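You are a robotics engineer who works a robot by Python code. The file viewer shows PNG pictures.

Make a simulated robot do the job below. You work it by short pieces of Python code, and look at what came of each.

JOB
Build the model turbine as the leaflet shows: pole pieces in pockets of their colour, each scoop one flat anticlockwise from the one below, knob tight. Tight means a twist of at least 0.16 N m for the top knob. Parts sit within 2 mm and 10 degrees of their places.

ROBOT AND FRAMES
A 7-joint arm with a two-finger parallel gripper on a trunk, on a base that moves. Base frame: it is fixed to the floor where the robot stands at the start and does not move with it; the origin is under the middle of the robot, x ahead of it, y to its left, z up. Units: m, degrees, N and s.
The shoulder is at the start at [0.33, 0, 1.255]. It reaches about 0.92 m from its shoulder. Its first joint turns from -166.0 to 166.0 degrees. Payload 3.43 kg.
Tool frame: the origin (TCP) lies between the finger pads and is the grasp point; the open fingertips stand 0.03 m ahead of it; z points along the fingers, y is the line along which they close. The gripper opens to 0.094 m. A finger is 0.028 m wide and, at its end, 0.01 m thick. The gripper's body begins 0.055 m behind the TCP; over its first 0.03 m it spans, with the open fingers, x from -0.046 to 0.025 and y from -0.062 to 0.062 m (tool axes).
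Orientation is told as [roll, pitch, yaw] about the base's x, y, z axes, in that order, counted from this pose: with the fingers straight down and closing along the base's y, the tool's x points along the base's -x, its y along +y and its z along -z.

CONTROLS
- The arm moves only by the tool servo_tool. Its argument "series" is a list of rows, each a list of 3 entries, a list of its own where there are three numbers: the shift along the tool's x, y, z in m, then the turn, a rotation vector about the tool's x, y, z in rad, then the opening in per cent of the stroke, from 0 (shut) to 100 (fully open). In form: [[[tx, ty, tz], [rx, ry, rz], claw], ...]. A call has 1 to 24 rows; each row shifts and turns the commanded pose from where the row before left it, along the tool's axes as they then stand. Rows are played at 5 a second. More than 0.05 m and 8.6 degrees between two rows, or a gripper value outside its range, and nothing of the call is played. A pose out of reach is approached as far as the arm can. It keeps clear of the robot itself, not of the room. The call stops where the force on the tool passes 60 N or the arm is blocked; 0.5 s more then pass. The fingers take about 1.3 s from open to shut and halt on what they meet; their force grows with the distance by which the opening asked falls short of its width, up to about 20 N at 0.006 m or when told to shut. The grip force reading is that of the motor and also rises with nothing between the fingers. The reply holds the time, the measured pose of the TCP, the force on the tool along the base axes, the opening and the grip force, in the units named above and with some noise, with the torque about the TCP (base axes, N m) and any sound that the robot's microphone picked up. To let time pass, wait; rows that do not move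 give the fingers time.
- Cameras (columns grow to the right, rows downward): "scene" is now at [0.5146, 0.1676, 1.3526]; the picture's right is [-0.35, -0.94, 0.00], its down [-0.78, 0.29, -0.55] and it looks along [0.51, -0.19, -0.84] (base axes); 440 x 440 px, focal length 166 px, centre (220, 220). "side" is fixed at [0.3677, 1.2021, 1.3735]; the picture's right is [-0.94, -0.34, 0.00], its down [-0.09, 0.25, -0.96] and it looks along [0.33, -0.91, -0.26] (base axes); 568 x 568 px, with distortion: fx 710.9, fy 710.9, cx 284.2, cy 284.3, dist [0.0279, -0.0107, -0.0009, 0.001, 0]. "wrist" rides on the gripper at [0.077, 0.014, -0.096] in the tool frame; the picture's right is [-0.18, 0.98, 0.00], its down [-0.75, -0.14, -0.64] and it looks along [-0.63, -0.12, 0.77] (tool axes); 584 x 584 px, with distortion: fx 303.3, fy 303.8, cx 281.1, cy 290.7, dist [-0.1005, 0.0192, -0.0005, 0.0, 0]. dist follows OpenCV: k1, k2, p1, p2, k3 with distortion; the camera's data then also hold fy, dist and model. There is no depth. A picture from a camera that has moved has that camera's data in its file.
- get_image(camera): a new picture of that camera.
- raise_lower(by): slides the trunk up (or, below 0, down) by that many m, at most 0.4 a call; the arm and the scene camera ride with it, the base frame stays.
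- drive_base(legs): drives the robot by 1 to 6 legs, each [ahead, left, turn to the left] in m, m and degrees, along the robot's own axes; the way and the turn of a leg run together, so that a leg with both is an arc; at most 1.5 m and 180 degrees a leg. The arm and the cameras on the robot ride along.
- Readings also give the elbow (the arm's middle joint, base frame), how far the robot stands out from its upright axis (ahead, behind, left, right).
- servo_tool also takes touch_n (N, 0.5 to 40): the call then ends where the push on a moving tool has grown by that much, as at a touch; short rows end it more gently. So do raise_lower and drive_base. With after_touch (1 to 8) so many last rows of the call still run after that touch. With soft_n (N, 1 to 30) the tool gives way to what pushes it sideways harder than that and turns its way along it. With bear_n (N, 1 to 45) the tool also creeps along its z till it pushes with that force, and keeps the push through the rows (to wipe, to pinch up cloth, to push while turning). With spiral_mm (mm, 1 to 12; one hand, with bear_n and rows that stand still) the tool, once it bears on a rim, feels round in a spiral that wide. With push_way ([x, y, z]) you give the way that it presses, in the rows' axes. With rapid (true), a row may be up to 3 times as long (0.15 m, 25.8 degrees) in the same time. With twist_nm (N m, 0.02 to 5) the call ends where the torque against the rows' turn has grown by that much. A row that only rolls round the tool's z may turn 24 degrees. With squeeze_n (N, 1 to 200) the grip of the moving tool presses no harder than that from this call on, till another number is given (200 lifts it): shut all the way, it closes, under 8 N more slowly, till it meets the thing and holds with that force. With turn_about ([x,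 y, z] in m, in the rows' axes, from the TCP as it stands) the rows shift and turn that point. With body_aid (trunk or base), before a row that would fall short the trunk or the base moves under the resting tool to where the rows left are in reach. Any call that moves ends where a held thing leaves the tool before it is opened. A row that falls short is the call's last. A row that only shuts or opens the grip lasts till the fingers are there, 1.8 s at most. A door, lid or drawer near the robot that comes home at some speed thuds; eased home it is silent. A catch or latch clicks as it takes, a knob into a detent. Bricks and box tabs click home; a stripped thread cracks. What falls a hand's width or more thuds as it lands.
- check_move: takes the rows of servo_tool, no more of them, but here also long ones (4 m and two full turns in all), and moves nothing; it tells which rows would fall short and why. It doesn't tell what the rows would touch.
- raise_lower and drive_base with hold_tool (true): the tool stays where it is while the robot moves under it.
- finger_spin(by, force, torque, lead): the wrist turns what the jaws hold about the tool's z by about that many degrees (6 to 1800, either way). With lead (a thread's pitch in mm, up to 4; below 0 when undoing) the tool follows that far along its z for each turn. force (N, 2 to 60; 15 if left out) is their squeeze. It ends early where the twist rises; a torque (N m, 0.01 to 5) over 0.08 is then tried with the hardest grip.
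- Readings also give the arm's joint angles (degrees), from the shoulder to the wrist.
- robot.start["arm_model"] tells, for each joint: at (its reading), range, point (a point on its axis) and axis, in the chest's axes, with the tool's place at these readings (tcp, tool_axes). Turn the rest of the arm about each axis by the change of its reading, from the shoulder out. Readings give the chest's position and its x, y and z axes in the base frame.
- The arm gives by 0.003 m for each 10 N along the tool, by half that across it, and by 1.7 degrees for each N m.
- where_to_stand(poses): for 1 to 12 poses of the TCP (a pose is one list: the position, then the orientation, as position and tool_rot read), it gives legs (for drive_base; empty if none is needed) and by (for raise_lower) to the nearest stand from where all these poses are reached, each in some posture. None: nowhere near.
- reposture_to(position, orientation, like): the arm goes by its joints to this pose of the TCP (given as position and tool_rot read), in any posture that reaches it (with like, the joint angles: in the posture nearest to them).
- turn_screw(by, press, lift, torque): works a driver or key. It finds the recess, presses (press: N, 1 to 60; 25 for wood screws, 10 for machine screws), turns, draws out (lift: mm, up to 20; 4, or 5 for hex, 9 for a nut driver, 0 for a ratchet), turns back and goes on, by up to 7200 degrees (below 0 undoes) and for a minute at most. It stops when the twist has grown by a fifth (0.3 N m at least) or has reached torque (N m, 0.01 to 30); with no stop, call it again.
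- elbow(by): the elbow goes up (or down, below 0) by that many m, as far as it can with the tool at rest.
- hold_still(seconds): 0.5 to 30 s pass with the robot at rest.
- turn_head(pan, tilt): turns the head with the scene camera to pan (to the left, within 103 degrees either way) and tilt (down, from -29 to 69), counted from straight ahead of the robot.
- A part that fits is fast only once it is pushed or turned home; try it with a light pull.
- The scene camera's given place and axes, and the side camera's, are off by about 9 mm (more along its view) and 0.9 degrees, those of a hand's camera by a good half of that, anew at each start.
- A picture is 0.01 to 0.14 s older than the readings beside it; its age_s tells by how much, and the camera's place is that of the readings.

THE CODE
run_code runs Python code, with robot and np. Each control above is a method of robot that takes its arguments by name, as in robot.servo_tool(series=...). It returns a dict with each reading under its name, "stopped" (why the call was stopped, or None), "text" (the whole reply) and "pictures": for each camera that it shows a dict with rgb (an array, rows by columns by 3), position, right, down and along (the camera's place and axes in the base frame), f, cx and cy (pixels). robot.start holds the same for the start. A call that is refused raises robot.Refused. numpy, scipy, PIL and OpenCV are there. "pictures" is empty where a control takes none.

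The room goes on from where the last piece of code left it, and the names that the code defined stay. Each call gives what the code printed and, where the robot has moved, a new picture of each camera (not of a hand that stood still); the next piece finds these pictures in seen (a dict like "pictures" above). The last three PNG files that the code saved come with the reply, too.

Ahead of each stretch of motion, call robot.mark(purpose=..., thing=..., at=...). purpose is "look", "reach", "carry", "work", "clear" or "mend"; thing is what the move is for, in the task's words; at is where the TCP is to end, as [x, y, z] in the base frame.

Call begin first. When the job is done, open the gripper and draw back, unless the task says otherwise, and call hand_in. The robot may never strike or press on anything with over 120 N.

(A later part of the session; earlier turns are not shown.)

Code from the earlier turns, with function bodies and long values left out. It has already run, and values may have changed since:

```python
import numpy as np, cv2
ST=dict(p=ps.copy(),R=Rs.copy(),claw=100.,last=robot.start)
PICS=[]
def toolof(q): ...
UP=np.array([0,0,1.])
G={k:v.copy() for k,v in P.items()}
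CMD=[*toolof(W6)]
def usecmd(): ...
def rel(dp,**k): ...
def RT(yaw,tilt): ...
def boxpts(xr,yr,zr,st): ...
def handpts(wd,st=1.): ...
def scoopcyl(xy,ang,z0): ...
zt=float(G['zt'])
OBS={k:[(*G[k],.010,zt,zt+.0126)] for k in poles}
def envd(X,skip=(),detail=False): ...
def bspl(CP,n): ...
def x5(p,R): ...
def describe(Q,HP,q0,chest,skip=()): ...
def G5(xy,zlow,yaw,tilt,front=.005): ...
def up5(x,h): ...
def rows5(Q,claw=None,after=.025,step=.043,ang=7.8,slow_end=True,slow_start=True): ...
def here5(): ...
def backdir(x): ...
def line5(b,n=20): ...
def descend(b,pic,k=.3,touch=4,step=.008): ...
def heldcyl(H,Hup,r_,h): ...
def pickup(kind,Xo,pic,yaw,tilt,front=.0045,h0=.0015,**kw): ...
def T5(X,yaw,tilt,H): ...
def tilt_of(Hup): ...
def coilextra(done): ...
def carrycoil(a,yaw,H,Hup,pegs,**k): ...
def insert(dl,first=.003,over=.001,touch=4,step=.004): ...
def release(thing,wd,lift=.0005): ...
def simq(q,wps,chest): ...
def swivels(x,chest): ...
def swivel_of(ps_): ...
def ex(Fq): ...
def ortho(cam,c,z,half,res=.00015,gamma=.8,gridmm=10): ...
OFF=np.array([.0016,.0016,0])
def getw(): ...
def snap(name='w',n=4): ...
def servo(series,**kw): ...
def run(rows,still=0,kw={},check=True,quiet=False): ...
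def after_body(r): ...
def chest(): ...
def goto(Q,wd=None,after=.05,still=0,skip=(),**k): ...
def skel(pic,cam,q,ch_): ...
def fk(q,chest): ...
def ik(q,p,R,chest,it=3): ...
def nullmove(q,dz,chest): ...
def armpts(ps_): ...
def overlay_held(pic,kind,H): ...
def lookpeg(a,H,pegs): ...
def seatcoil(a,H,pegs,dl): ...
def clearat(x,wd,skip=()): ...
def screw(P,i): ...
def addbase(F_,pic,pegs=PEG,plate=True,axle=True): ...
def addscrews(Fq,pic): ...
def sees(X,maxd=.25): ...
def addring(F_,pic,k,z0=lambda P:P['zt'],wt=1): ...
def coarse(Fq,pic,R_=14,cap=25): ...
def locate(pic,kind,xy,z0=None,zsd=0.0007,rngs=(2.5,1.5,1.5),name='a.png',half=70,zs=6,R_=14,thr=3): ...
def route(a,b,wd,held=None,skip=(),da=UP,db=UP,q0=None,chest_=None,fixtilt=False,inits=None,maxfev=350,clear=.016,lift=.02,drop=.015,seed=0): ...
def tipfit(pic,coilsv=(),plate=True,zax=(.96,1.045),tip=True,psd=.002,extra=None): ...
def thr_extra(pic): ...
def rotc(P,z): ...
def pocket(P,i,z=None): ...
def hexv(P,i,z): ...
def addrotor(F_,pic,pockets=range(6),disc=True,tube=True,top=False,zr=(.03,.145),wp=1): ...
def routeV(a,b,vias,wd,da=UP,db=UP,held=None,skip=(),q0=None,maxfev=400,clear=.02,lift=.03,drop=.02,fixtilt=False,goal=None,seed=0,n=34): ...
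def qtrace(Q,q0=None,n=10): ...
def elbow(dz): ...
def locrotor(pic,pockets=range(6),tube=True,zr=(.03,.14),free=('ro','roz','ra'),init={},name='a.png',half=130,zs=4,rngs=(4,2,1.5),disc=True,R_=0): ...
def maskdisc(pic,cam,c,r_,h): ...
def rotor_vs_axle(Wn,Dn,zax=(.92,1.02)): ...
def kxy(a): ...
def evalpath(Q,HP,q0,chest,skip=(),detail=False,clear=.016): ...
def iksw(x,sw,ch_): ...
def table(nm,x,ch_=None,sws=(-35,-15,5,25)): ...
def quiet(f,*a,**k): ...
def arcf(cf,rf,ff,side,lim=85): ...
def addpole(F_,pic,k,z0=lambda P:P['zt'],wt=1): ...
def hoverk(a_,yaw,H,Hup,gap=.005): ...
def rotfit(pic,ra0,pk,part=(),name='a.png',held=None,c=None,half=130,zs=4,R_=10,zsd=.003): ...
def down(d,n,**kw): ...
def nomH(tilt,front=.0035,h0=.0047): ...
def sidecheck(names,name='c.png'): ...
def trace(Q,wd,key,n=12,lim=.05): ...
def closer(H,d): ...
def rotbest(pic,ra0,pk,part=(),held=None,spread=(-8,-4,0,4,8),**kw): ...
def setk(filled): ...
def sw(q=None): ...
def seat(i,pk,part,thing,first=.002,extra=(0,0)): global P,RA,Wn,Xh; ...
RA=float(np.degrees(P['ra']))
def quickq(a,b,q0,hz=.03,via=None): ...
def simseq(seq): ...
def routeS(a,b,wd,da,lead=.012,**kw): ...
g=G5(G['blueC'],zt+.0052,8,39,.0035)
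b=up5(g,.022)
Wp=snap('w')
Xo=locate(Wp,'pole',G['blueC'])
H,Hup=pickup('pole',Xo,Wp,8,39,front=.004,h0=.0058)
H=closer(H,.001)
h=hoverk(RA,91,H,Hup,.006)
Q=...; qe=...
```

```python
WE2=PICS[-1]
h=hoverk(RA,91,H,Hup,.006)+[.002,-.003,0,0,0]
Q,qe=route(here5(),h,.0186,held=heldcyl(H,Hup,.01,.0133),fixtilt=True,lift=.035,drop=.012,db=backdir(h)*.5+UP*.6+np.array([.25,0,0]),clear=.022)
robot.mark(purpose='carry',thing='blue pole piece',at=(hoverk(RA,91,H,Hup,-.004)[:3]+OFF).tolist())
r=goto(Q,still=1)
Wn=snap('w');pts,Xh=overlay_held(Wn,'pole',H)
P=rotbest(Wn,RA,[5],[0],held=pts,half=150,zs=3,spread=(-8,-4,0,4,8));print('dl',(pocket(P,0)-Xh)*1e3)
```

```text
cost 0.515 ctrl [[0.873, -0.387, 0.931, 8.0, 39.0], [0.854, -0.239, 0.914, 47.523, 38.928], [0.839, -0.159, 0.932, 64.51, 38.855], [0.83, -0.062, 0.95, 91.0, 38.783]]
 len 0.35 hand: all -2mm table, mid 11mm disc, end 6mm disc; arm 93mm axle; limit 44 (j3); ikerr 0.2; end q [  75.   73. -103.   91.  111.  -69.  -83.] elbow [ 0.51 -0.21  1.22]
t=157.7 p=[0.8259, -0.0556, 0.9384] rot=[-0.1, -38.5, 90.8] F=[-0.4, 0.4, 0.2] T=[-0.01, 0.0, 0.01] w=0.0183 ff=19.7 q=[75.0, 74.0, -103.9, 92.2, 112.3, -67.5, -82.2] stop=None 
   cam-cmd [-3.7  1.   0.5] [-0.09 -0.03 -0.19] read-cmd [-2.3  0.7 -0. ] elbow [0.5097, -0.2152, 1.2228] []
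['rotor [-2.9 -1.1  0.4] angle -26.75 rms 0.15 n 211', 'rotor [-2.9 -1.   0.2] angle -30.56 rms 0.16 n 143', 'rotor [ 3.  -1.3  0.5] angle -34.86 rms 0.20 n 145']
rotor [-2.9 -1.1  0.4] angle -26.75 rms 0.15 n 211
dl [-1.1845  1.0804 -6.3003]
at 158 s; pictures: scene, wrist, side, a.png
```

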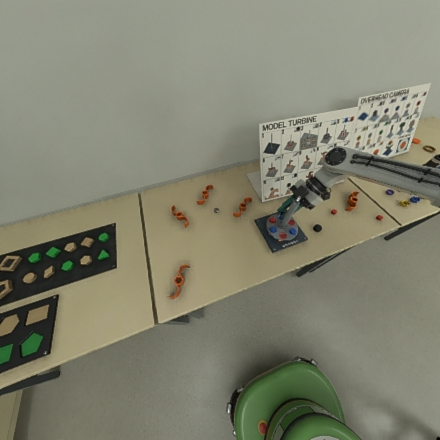

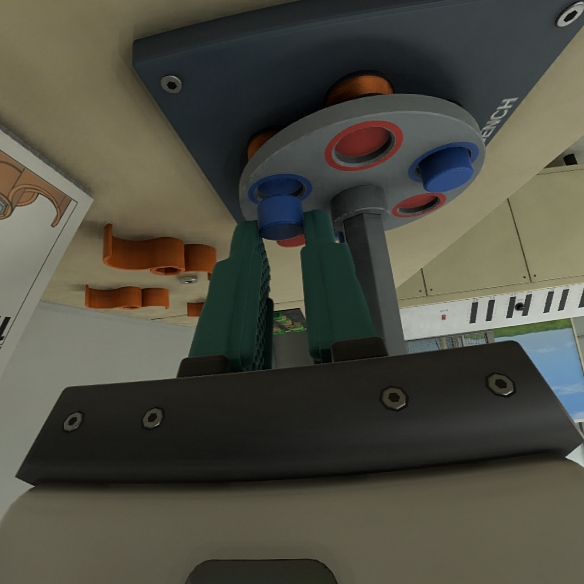

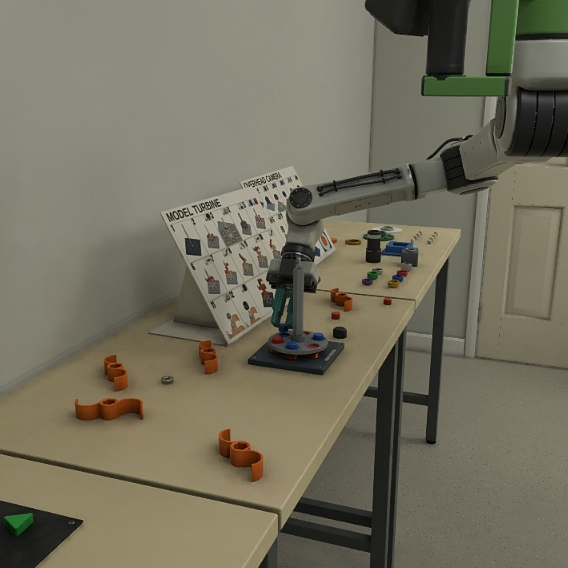

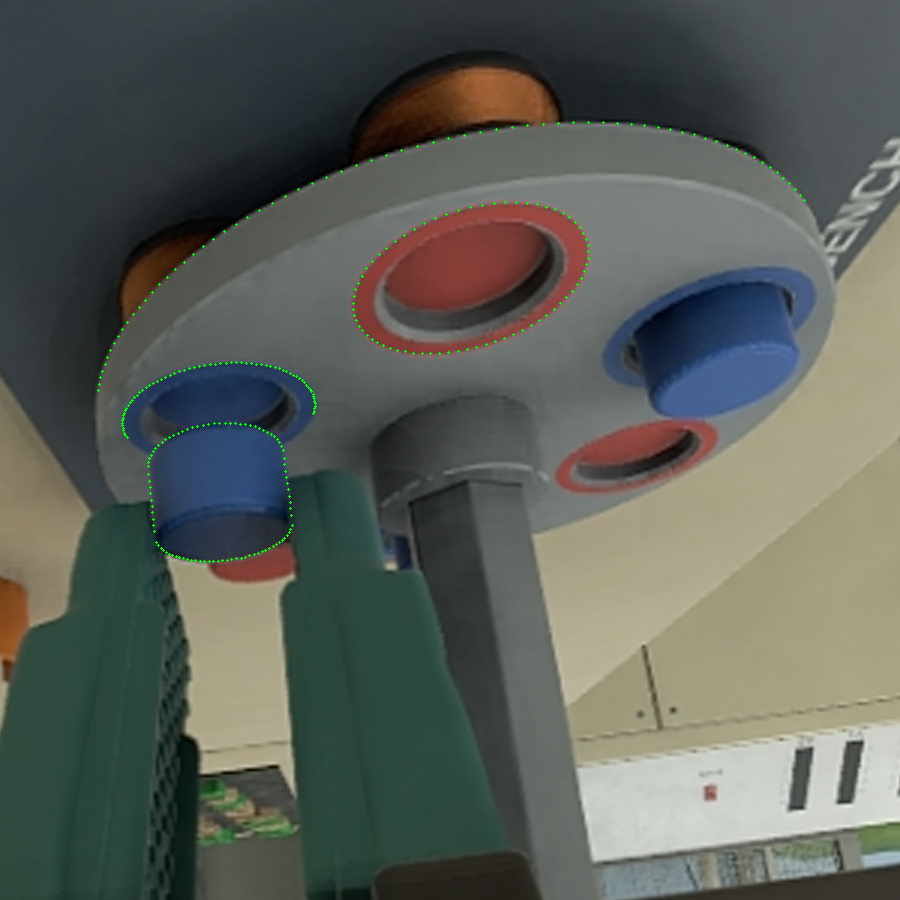

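```python
P=rotfit(Wn,-26.75,[5,3],[0],name=None)
Xl=locate(Wn,'pole',Xh,z0=Xh[2],zsd=.0005,R_=0,name='b.png')
if np.linalg.norm(Xl-Xh)<.0015:
    seat(0,[5,3],[0],'blue pole piece',first=.003)
```

```text
rotor [-2.9 -1.   0.3] angle -26.82 rms 0.16 n 281
pole at [ 0.823  -0.0463  0.9003] shift mm [-0.   1.2 -0.4] rms 0.45 n 80
t=159.6 p=[0.8253, -0.0536, 0.9299] rot=[0.0, -38.6, 91.3] F=[-0.9, 1.0, 1.1] T=[0.03, 0.01, 0.01] w=0.0187 ff=20.2 q=[74.6, 72.9, -104.1, 91.2, 111.7, -67.7, -83.0] stop=stopped in row 5: the force on the tool changed by as much as was asked; the commanded pose now lies on the row's line, as far along as the tool got 
   cam-cmd [-1.4  1.1 -0.1] [-0.08 -0.07  0.2 ] read-cmd [-1.8  1.6  0.1] elbow [0.5088, -0.2113, 1.2171] []
sank 8.657729227322886
['rotor [-0.8 -1.5  0.4] angle -27.26 rms 0.22 n 277', 'rotor [-0.8 -1.5  0.4] angle -27.26 rms 0.22 n 277', 'rotor [-1.3  1.3 -2.1] angle -24.89 rms 0.38 n 218']
rotor [-0.8 -1.5  0.4] angle -27.26 rms 0.22 n 277
piece-pocket [ 0.439   0.8934 -3.028 ]
at 160 s; pictures: scene, wrist, side, b.png, a.png
```

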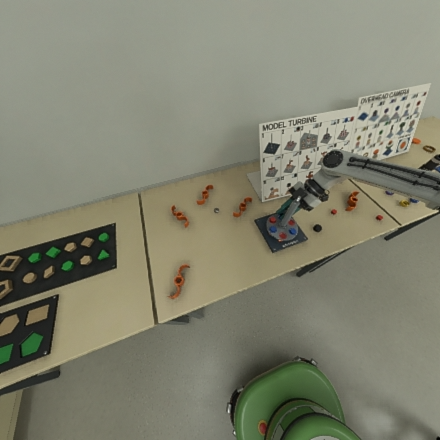

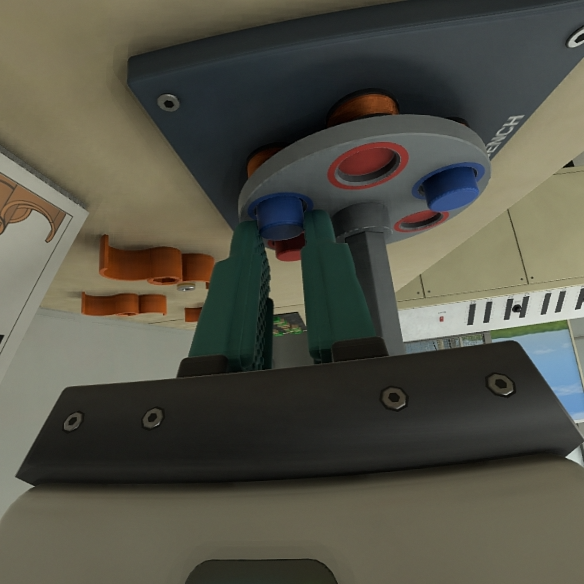

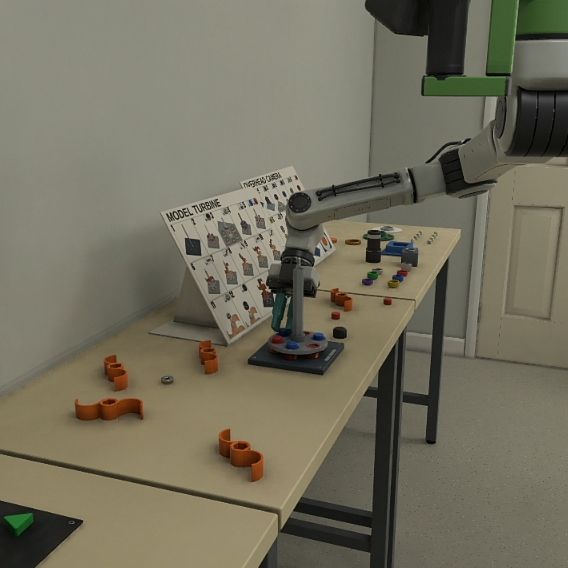

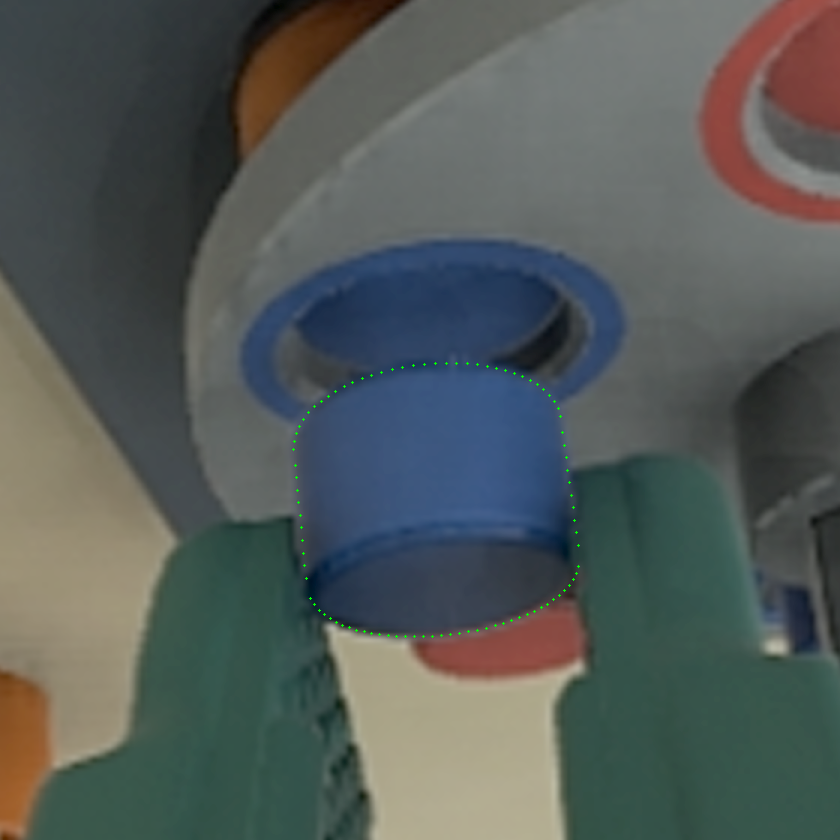

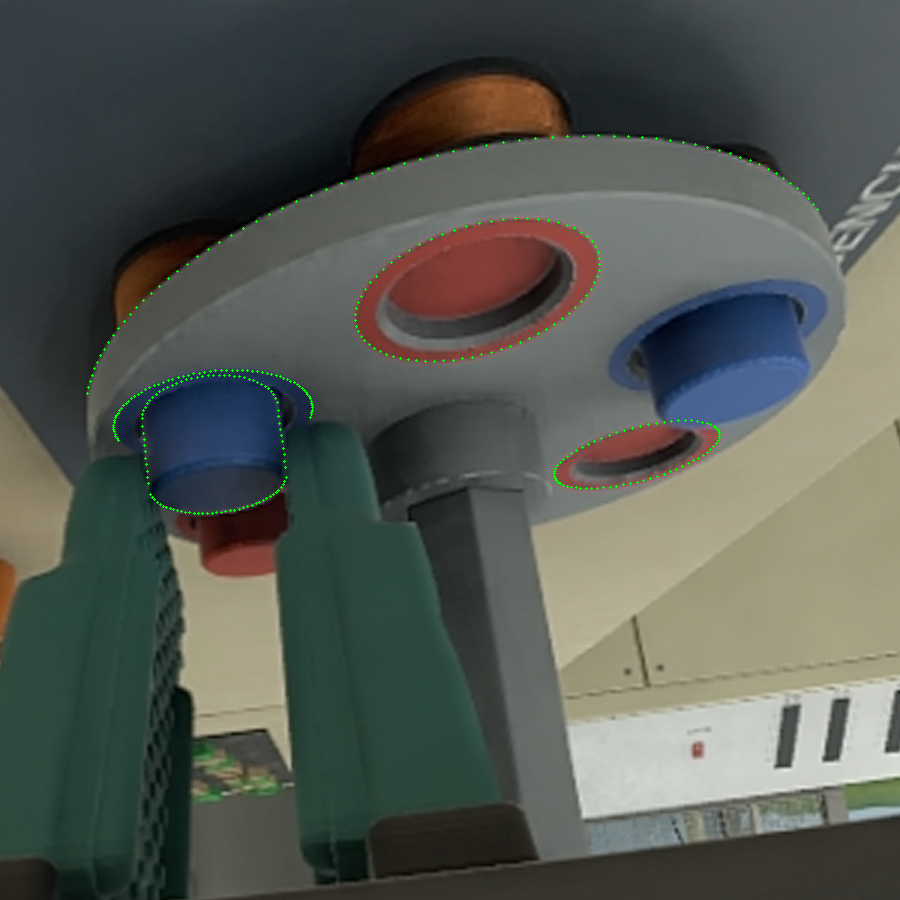

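```python
robot.mark(purpose='work',thing='blue pole piece',at=(CMD[0]+OFF-[0,0,.001]).tolist())
z0=CMD[0][2]
r=down(.0028,3,touch_n=8);print('sank',(z0-CMD[0][2])*1e3)
Wn=snap('w');pts,Xh=overlay_held(Wn,'pole',H);P=rotfit(Wn,RA,[5,3],[0],held=pts);RA=float(np.degrees(P['ra']));print((Xh-pocket(P,0))*1e3)
```

```text
t=160.4 p=[0.8249, -0.0553, 0.929] rot=[0.1, -38.7, 91.2] F=[-2.7, 0.0, 3.4] T=[0.08, 0.08, 0.04] w=0.0187 ff=20.3 q=[74.5, 72.7, -104.1, 90.6, 111.7, -67.9, -83.4] stop=None 
   cam-cmd [-2.3  0.1  1.7] [0.03 0.19 0.25] read-cmd [-2.2 -0.1  2. ] elbow [0.5126, -0.2103, 1.2163] []
sank 2.8000000000000247
rotor [-1.4 -1.6  1.4] angle -28.95 rms 0.23 n 274
[ 0.4543  1.0603 -5.0357]
at 160 s; pictures: scene, wrist, side, a.png
```

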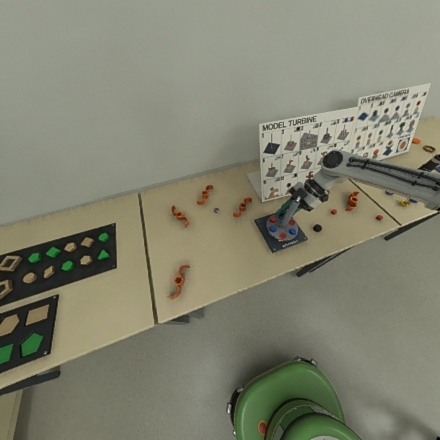

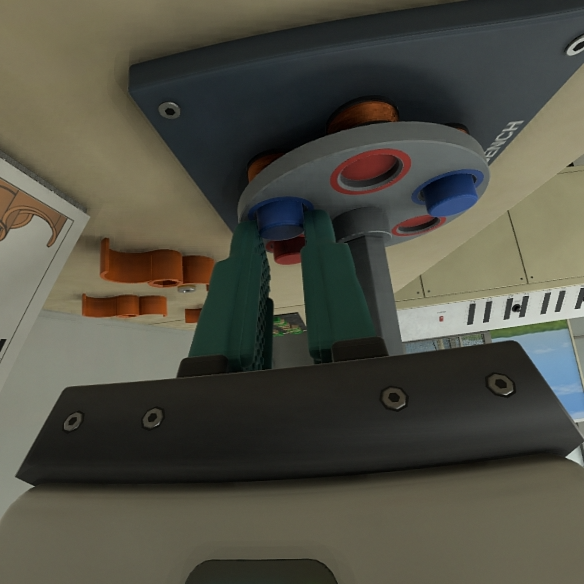

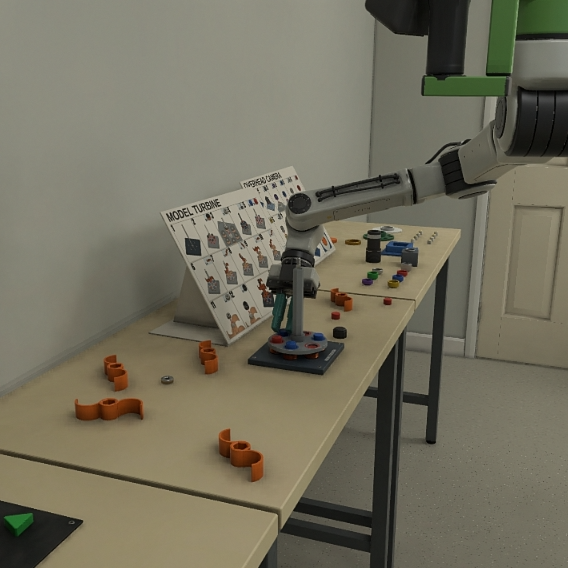

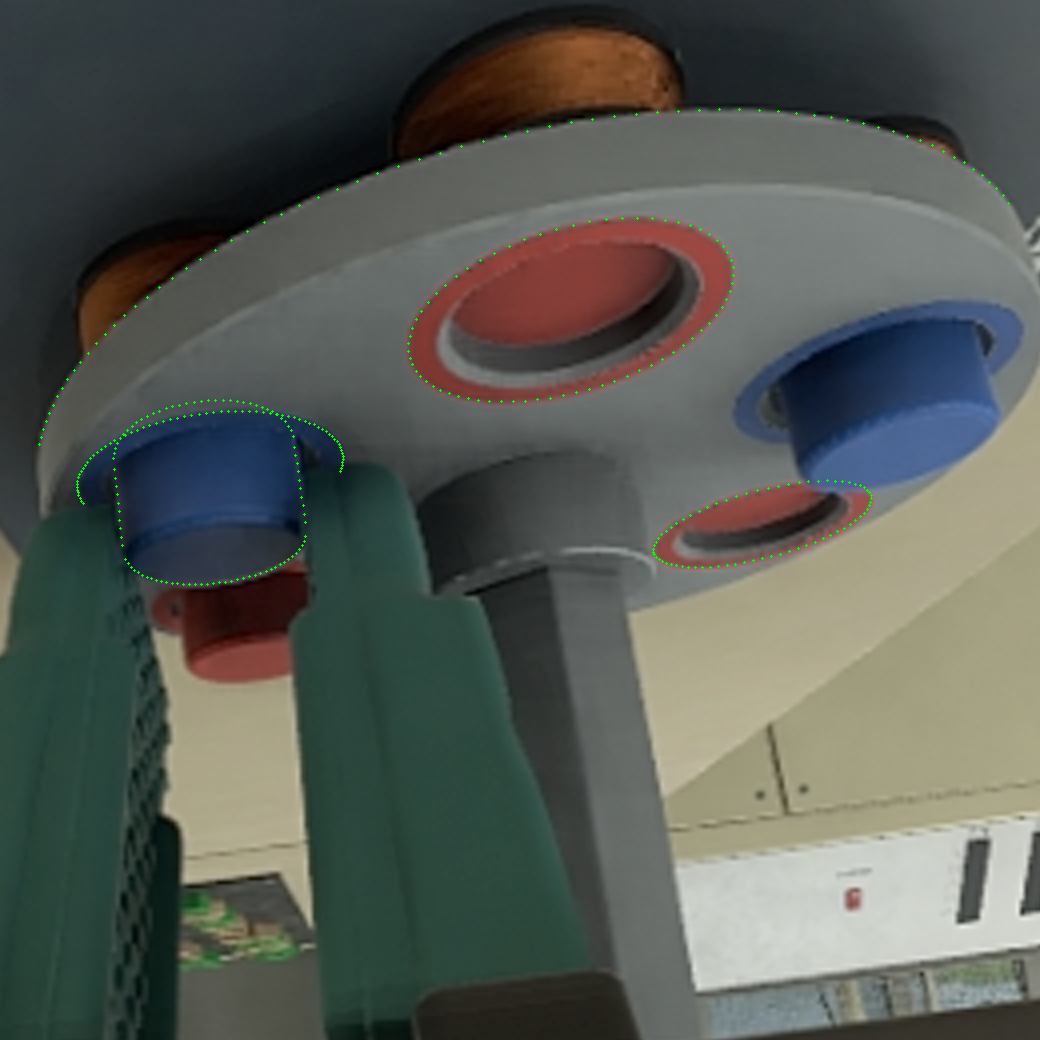

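```python
r=release('blue pole piece',.0245,lift=.0008)
FILLED=[0,1,2,4];setk(FILLED)
sidecheck(['redB','redC','washA','knob'])
for seq in([('redB',60,25,5,88),('redC',-10,22,3,-15)],[('redB',75,25,5,88),('redC',-10,22,3,-15)],[('redB',45,25,5,80),('redC',-10,22,3,-15)],[('redC',20,25,5,85),('redB',0,22,3,-15)],[('redC',20,25,5,85),('redB',20,22,3,-15)]): simseq(seq)
for yw in(45,60,75,90):
    x=G5(G['redB'],zt+.0052,yw,25,.0035);table(f'redB {yw}',x);print('      ',{k:float(v) for k,v in clearat(x,.034,skip=('redB',)).items()})
```

```text
t=161.4 p=[0.8266, -0.0559, 0.926] rot=[0.1, -38.7, 91.2] F=[-0.9, -1.0, -0.4] T=[0.02, 0.03, 0.01] w=0.0248 ff=0.0 q=[74.3, 72.6, -104.0, 90.3, 111.7, -68.0, -83.5] stop=None 
   cam-cmd [-1.  -0.8 -1.5] [-0.03  0.09  0.21] read-cmd [-0.5 -0.7 -1.8] elbow [0.51, -0.2097, 1.2131] []
 redB[lim 40 j3 q6max -62 sw 11] k5[lim 35 j3 q6max -60 sw 10] redC[lim 32 j3 q6max -42 sw 14] k3[lim 12 j4 q6max -42 sw -14]
 redB[lim 42 j3 q6max -68 sw 10] k5[lim 36 j3 q6max -61 sw 9] redC[lim 33 j3 q6max -42 sw 13] k3[lim 12 j4 q6max -42 sw -16]
 redB[lim 37 j3 q6max -53 sw 12] k5[lim 33 j3 q6max -53 sw 11] redC[lim 31 j3 q6max -41 sw 16] k3[lim 12 j4 q6max -41 sw -14]
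 redC[lim 40 j3 q6max -53 sw 14] k5[lim 34 j3 q6max -53 sw 11] redB[lim 30 j3 q6max -44 sw 7] k3[lim 12 j4 q6max -45 sw -17]
 redC[lim 40 j3 q6max -53 sw 14] k5[lim 34 j3 q6max -53 sw 11] redB[lim 30 j3 q6max -43 sw 13] k3[lim 12 j4 q6max -43 sw -17]
redB 45 j6: 34 q5,6=72,-81 c187 | j6: 46 q5,6=84,-69 c192 | j3: 41 q5,6=97,-57 c192 | j3: 28 q5,6=112,-46 c193
       {'low': 60.3}
redB 60 j6: 28 q5,6=75,-87 c194 | j6: 39 q5,6=88,-76 c194 | j3: 44 q5,6=102,-65 c194 | j3: 31 q5,6=117,-55 c194
       {'low': 60.3}
redB 75 j6: 23 q5,6=76,-92 c194 | j6: 33 q5,6=90,-82 c194 | j6: 42 q5,6=104,-73 c194 | j3: 33 q5,6=119,-64 c194
       {'low': 60.3}
redB 90 j6: 18 q5,6=76,-97 c180 | j6: 27 q5,6=90,-88 c182 | j6: 35 q5,6=103,-80 c180 | j3: 34 q5,6=118,-72 c177
       {'low': 60.3}
at 161 s; pictures: scene, wrist, side, c.png
```

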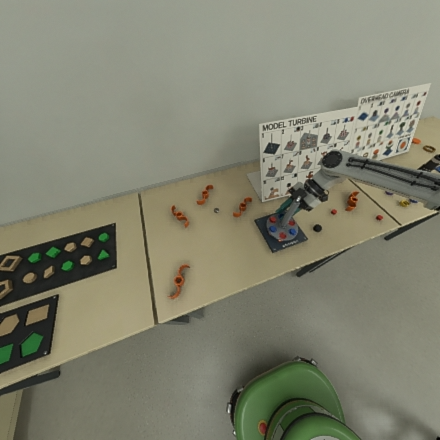

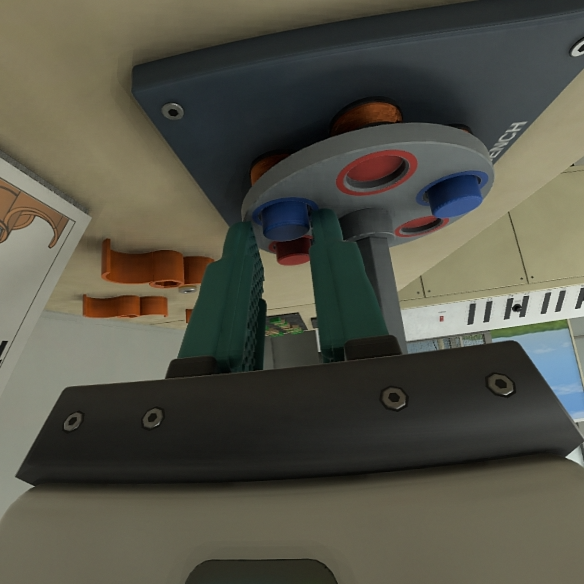

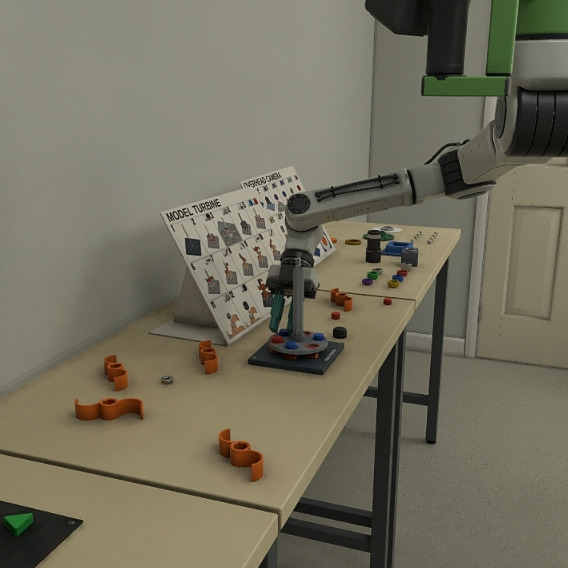

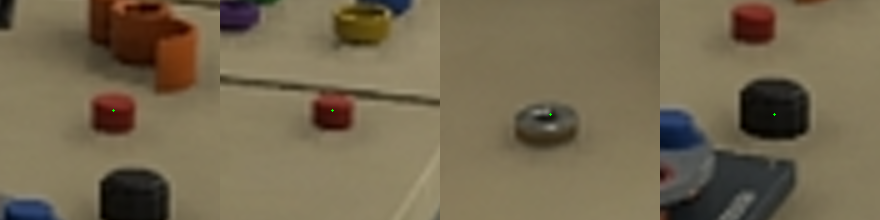

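```python
g=G5(G['redB'],zt+.0052,88,26,.0035);b=up5(g,.022)
Q,qe=routeS(here5(),b,.0245,backdir(here5())*.7+UP*.4,lead=.01,skip=('redB',),lift=.015,clear=.02)
trace(Q,.0245,'k0');trace(Q,.0245,'tube');print(sw(qe))
robot.mark(purpose='reach',thing='red pole piece',at=(g[:3]+OFF).tolist())
r=goto(Q,wd=.034,after=.05,still=1,skip=('redB',))
Wp=snap('w');Xo=locate(Wp,'pole',G['redB'])
```

```text
cost 0.257 ctrl [[0.826, -0.067, 0.95, 91.0, 38.783], [0.812, -0.139, 0.934, 89.959, 34.517], [0.798, -0.204, 0.928, 88.683, 30.637], [0.783, -0.284, 0.936, 88.0, 26.0]]
 len 0.24 hand: all 3mm k0, mid 17mm disc, end 27mm table; arm 95mm axle; limit 37 (j6); ikerr 0.1; end q [  76.   76. -103.   63.  109.  -78. -106.] elbow [ 0.5  -0.22  1.24]
k0 [(0, 1.0), (4, 1.0), (9, 2.1), (12, 4.5), (15, 7.4), (19, 10.5), (22, 13.6), (26, 16.5), (31, 19.3), (36, 99.0), (41, 99.0), (49, 99.0)]
tube [(0, 3.3), (4, 3.8), (9, 4.2), (12, 4.8), (15, 5.8), (19, 7.5), (22, 10.1), (26, 13.7), (31, 18.2), (36, 99.0), (41, 99.0), (49, 99.0)]
10.6
 opened clearance 18 mm disc
t=163.9 p=[0.7858, -0.2844, 0.9207] rot=[0.1, -26.1, 88.2] F=[0.7, 0.3, -0.5] T=[0.01, -0.01, 0.01] w=0.0336 ff=0.0 q=[76.0, 76.0, -102.3, 61.8, 109.1, -78.9, -106.4] stop=None 
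   cam-cmd [-0.  -2.5 -1. ] [0.07 0.09 0.18] read-cmd [ 1.3 -1.8 -0.2] elbow [0.5028, -0.2186, 1.2349] []
pole at [ 0.782  -0.2812  0.8581] shift mm [-1.  -1.1 -2.5] rms 0.15 n 88
at 164 s; pictures: scene, wrist, side, a.png
```

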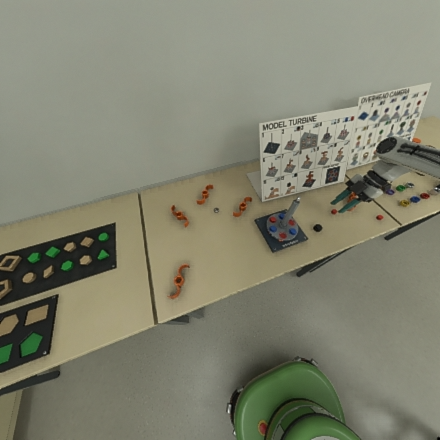

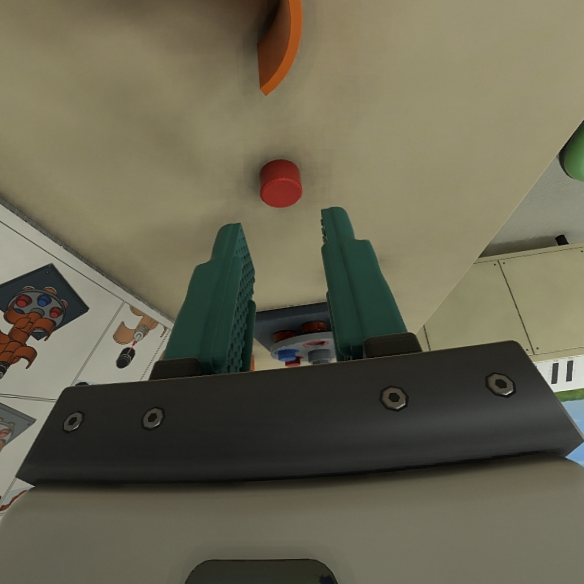

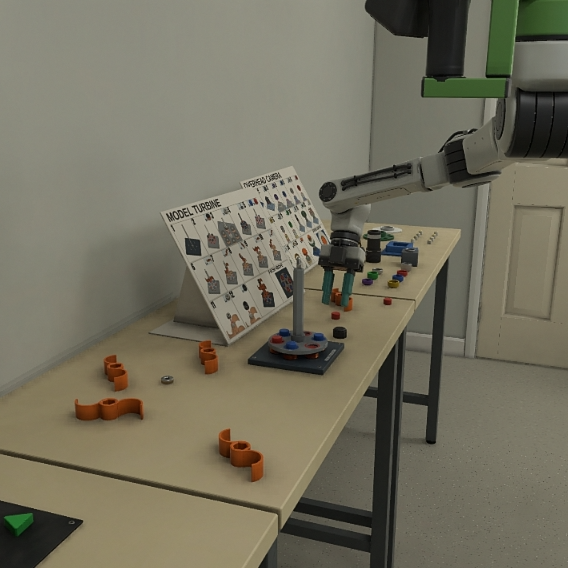

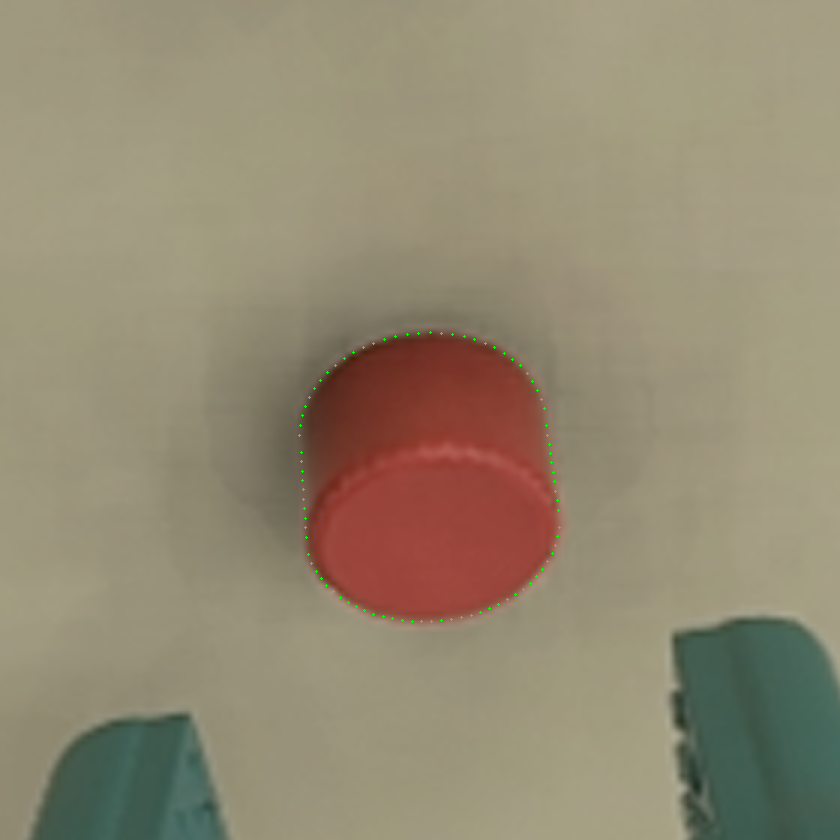

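```python
H,Hup=pickup('pole',Xo,Wp,88,26,front=.004,h0=.0058)
H=closer(H,.0012);print(tilt_of(Hup))
assert .018<ST['last']['width']<.0195
OBS.pop('redB',None)
h=hoverk(RA+300,89,H,Hup,.006)
Q,qe=route(here5(),h,.0186,held=heldcyl(H,Hup,.01,.0133),fixtilt=True,lift=.03,drop=.012,clear=.02);print(sw(qe))
```

```text
t=165.2 p=[0.7836, -0.2812, 0.8962] rot=[0.2, -26.0, 88.2] F=[0.0, -0.1, -0.6] T=[0.01, 0.02, 0.01] w=0.0336 ff=0.1 q=[75.0, 73.5, -102.3, 59.2, 107.6, -78.1, -107.9] stop=None 
   cam-cmd [-0.6  0.9 -1.3] [0.09 0.13 0.14] read-cmd [ 0.1  0.8 -1.7] elbow [0.5076, -0.2142, 1.2158] []
t=165.9 p=[0.7824, -0.2824, 0.8965] rot=[0.2, -26.0, 88.2] F=[-0.5, -0.3, 0.2] T=[-0.03, 0.02, 0.0] w=0.0186 ff=19.8 q=[75.0, 73.5, -102.2, 59.2, 107.6, -78.1, -107.9] stop=None 
pole at [ 0.7806 -0.2809  0.8597] shift mm [-1.4  0.3  1.7] rms 0.13 n 75
in hand [ 0.0143 -0.0001  0.0351] front/height of low corner mm [2.  4.8]
26.137417846194538
cost 0.239 ctrl [[0.782, -0.284, 0.928, 88.0, 26.0], [0.791, -0.186, 0.92, 88.38, 26.046], [0.79, -0.143, 0.932, 88.761, 26.092], [0.789, -0.07, 0.95, 89.0, 26.137]]
 len 0.23 hand: all 0mm table, mid 11mm disc, end 6mm disc; arm 75mm axle; limit 37 (j6); ikerr 0.0; end q [  80.   78. -110.  106.   98.  -63.  -68.] elbow [ 0.47 -0.23  1.24]
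6.3
at 166 s; pictures: scene, wrist, side, b.png
```

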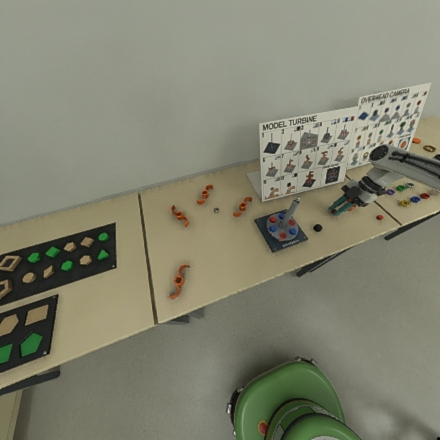

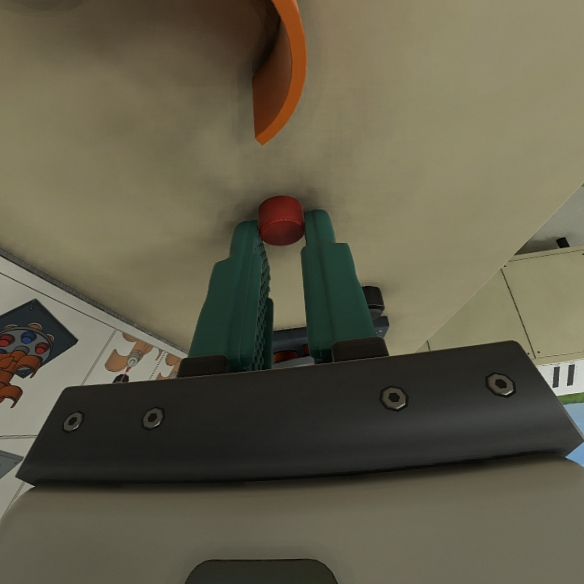

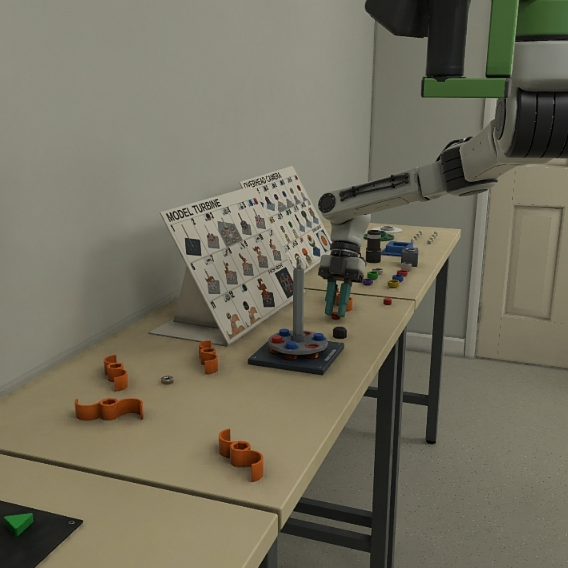

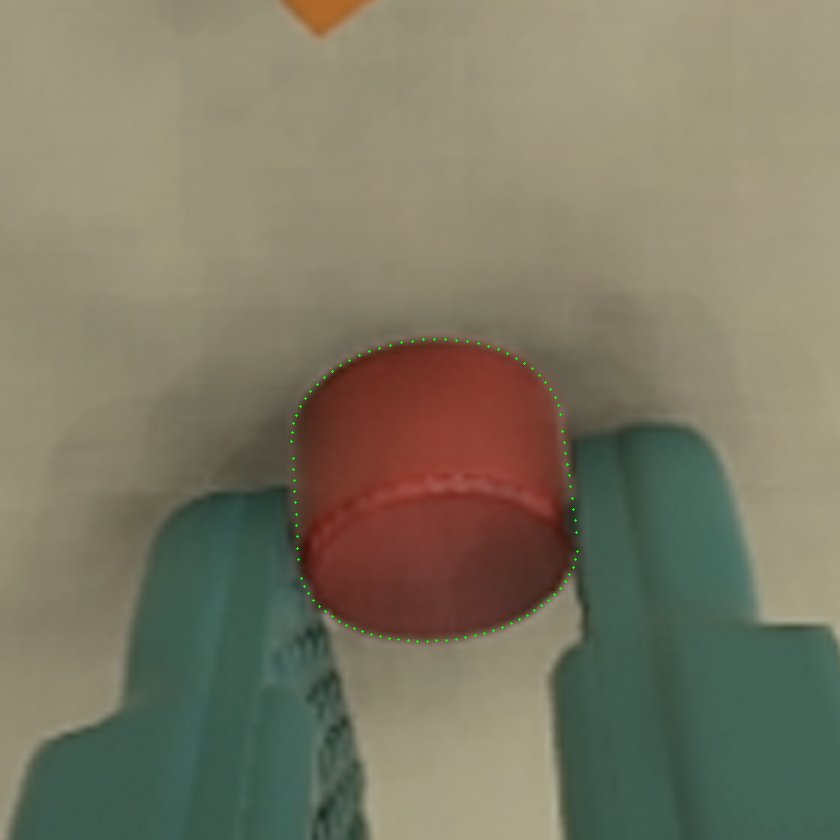

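```python
robot.mark(purpose='carry',thing='red pole piece',at=(Q[-1,:3]+OFF-[0,0,.01]).tolist())
r=goto(Q,still=1)
Wn=snap('w');pts,Xh=overlay_held(Wn,'pole',H)
P=rotbest(Wn,RA,[],[5,4,0],held=pts,half=150,zs=3,spread=(-8,-4,0,4,8));print('dl',(pocket(P,5)-Xh)*1e3)
```

```text
t=167.9 p=[0.79, -0.0676, 0.9333] rot=[0.0, -26.2, 88.7] F=[0.0, -0.4, -0.8] T=[-0.01, 0.0, 0.02] w=0.0186 ff=19.7 q=[80.2, 78.5, -110.6, 105.9, 98.0, -62.1, -68.2] stop=None 
   cam-cmd [-0.7 -0.5 -3.4] [ 0.1   0.12 -0.33] read-cmd [-0.5  0.4 -4. ] elbow [0.4779, -0.2281, 1.2462] []
['rotor [-1.6 -1.6 -0.5] angle -29.48 rms 0.15 n 234', 'rotor [-1.6 -2.2  0.2] angle -25.32 rms 0.21 n 184', 'rotor [-1.6 -1.1 -1.3] angle -35.56 rms 0.32 n 178']
rotor [-1.6 -1.6 -0.5] angle -29.48 rms 0.15 n 234
dl [-1.2418 -1.1716 -3.298 ]
at 168 s; pictures: scene, wrist, side, a.png
```

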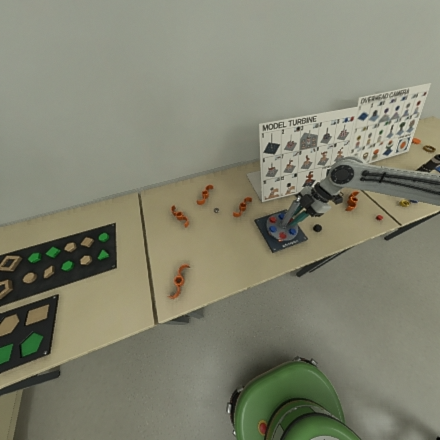

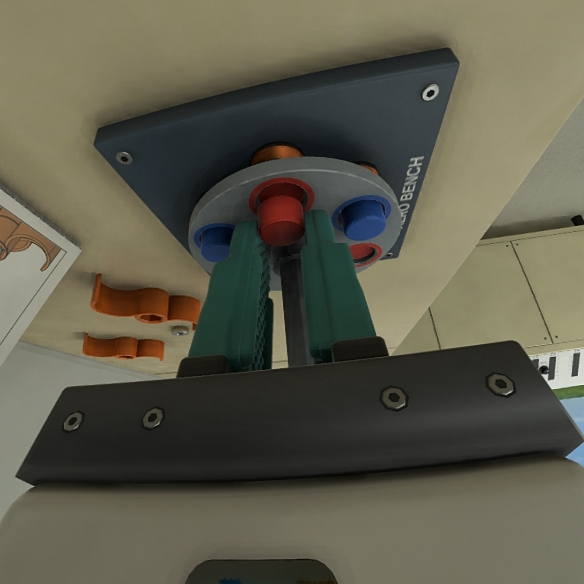

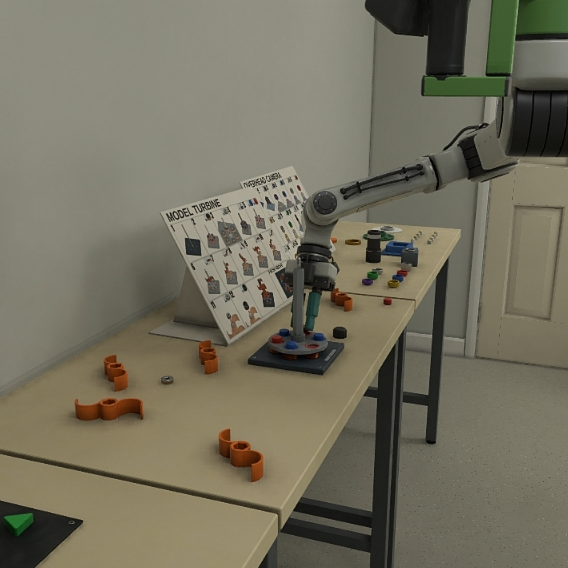

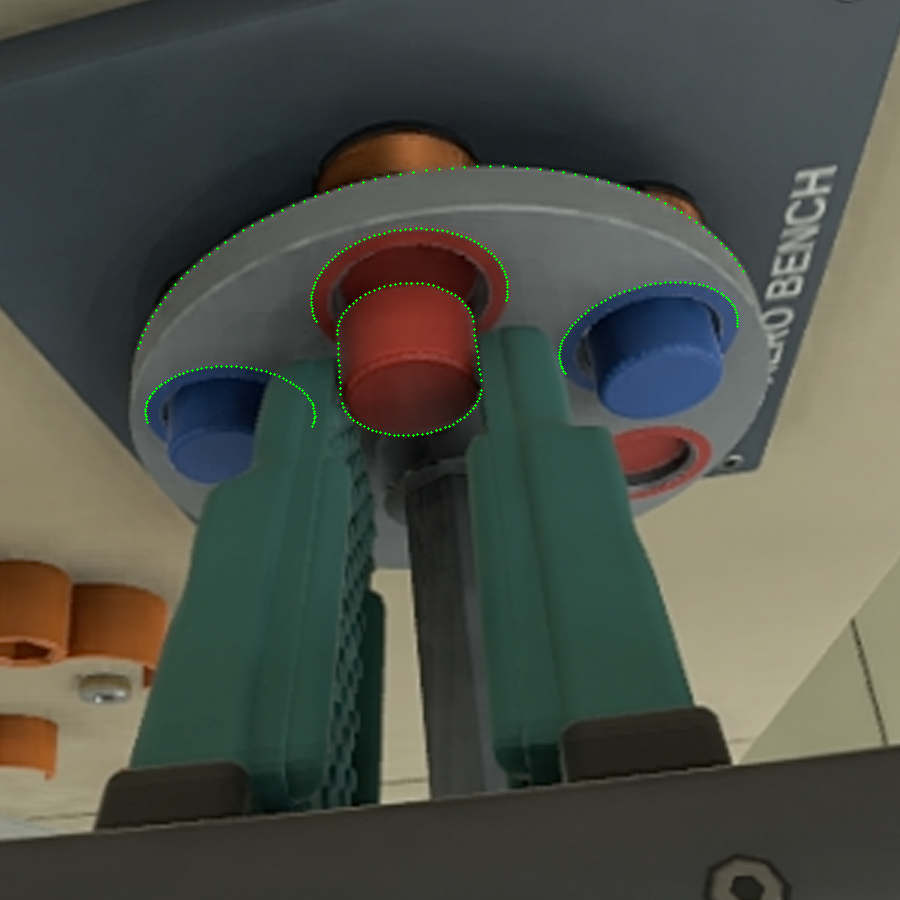

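```python
def seat(i,pk,part,thing,first=.002,k=.75):
    global Wn,P,Xh,RA
    err=(toolof(Wn)[0]+np.array(ST['last']['position'])-OFF)/2-CMD[0]
    dl=pocket(P,i)-Xh;dl[2]-=.0038;dl[:2]*=k;dl[2]+=min(0,err[2])*.8
    robot.mark(purpose='carry',thing=thing,at=(CMD[0]+dl+OFF).tolist())
    z0=CMD[0][2]
    r=insert(dl,first=first,over=.0015,touch=8,step=.0022);print('sank',(z0-CMD[0][2])*1e3)
    Wn=snap('w');pts,Xh=overlay_held(Wn,'pole',H);P=rotbest(Wn,np.degrees(P['ra']),pk,part,held=pts,spread=(-3,0,3),half=150,zs=3);RA=float(np.degrees(P['ra']));print('piece-pocket',(Xh-pocket(P,i))*1e3)
seat(5,[],[5,4,0],'red pole piece',first=.001)
```

```text
t=169.3 p=[0.79, -0.0692, 0.9272] rot=[-0.1, -26.2, 88.8] F=[0.7, 0.2, 6.7] T=[0.03, 0.02, -0.01] w=0.0186 ff=20.2 q=[80.2, 77.8, -111.0, 105.2, 97.4, -61.9, -68.8] stop=None 
   cam-cmd [-0.1 -1.4  2.3] [ 0.1   0.01 -0.23] read-cmd [ 0.4 -0.4  1.5] elbow [0.4761, -0.2315, 1.243] []
sank 11.57330323214012
['rotor [-1.5 -2.1  0.4] angle -28.56 rms 0.16 n 217', 'rotor [-1.5 -2.1  0.4] angle -28.56 rms 0.16 n 217', 'rotor [-1.5 -0.1 -2.1] angle -31.04 rms 0.40 n 205']
rotor [-1.5 -2.1  0.4] angle -28.56 rms 0.16 n 217
piece-pocket [ 0.1577 -0.102  -3.5321]
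at 169 s; pictures: scene, wrist, side, a.png
```

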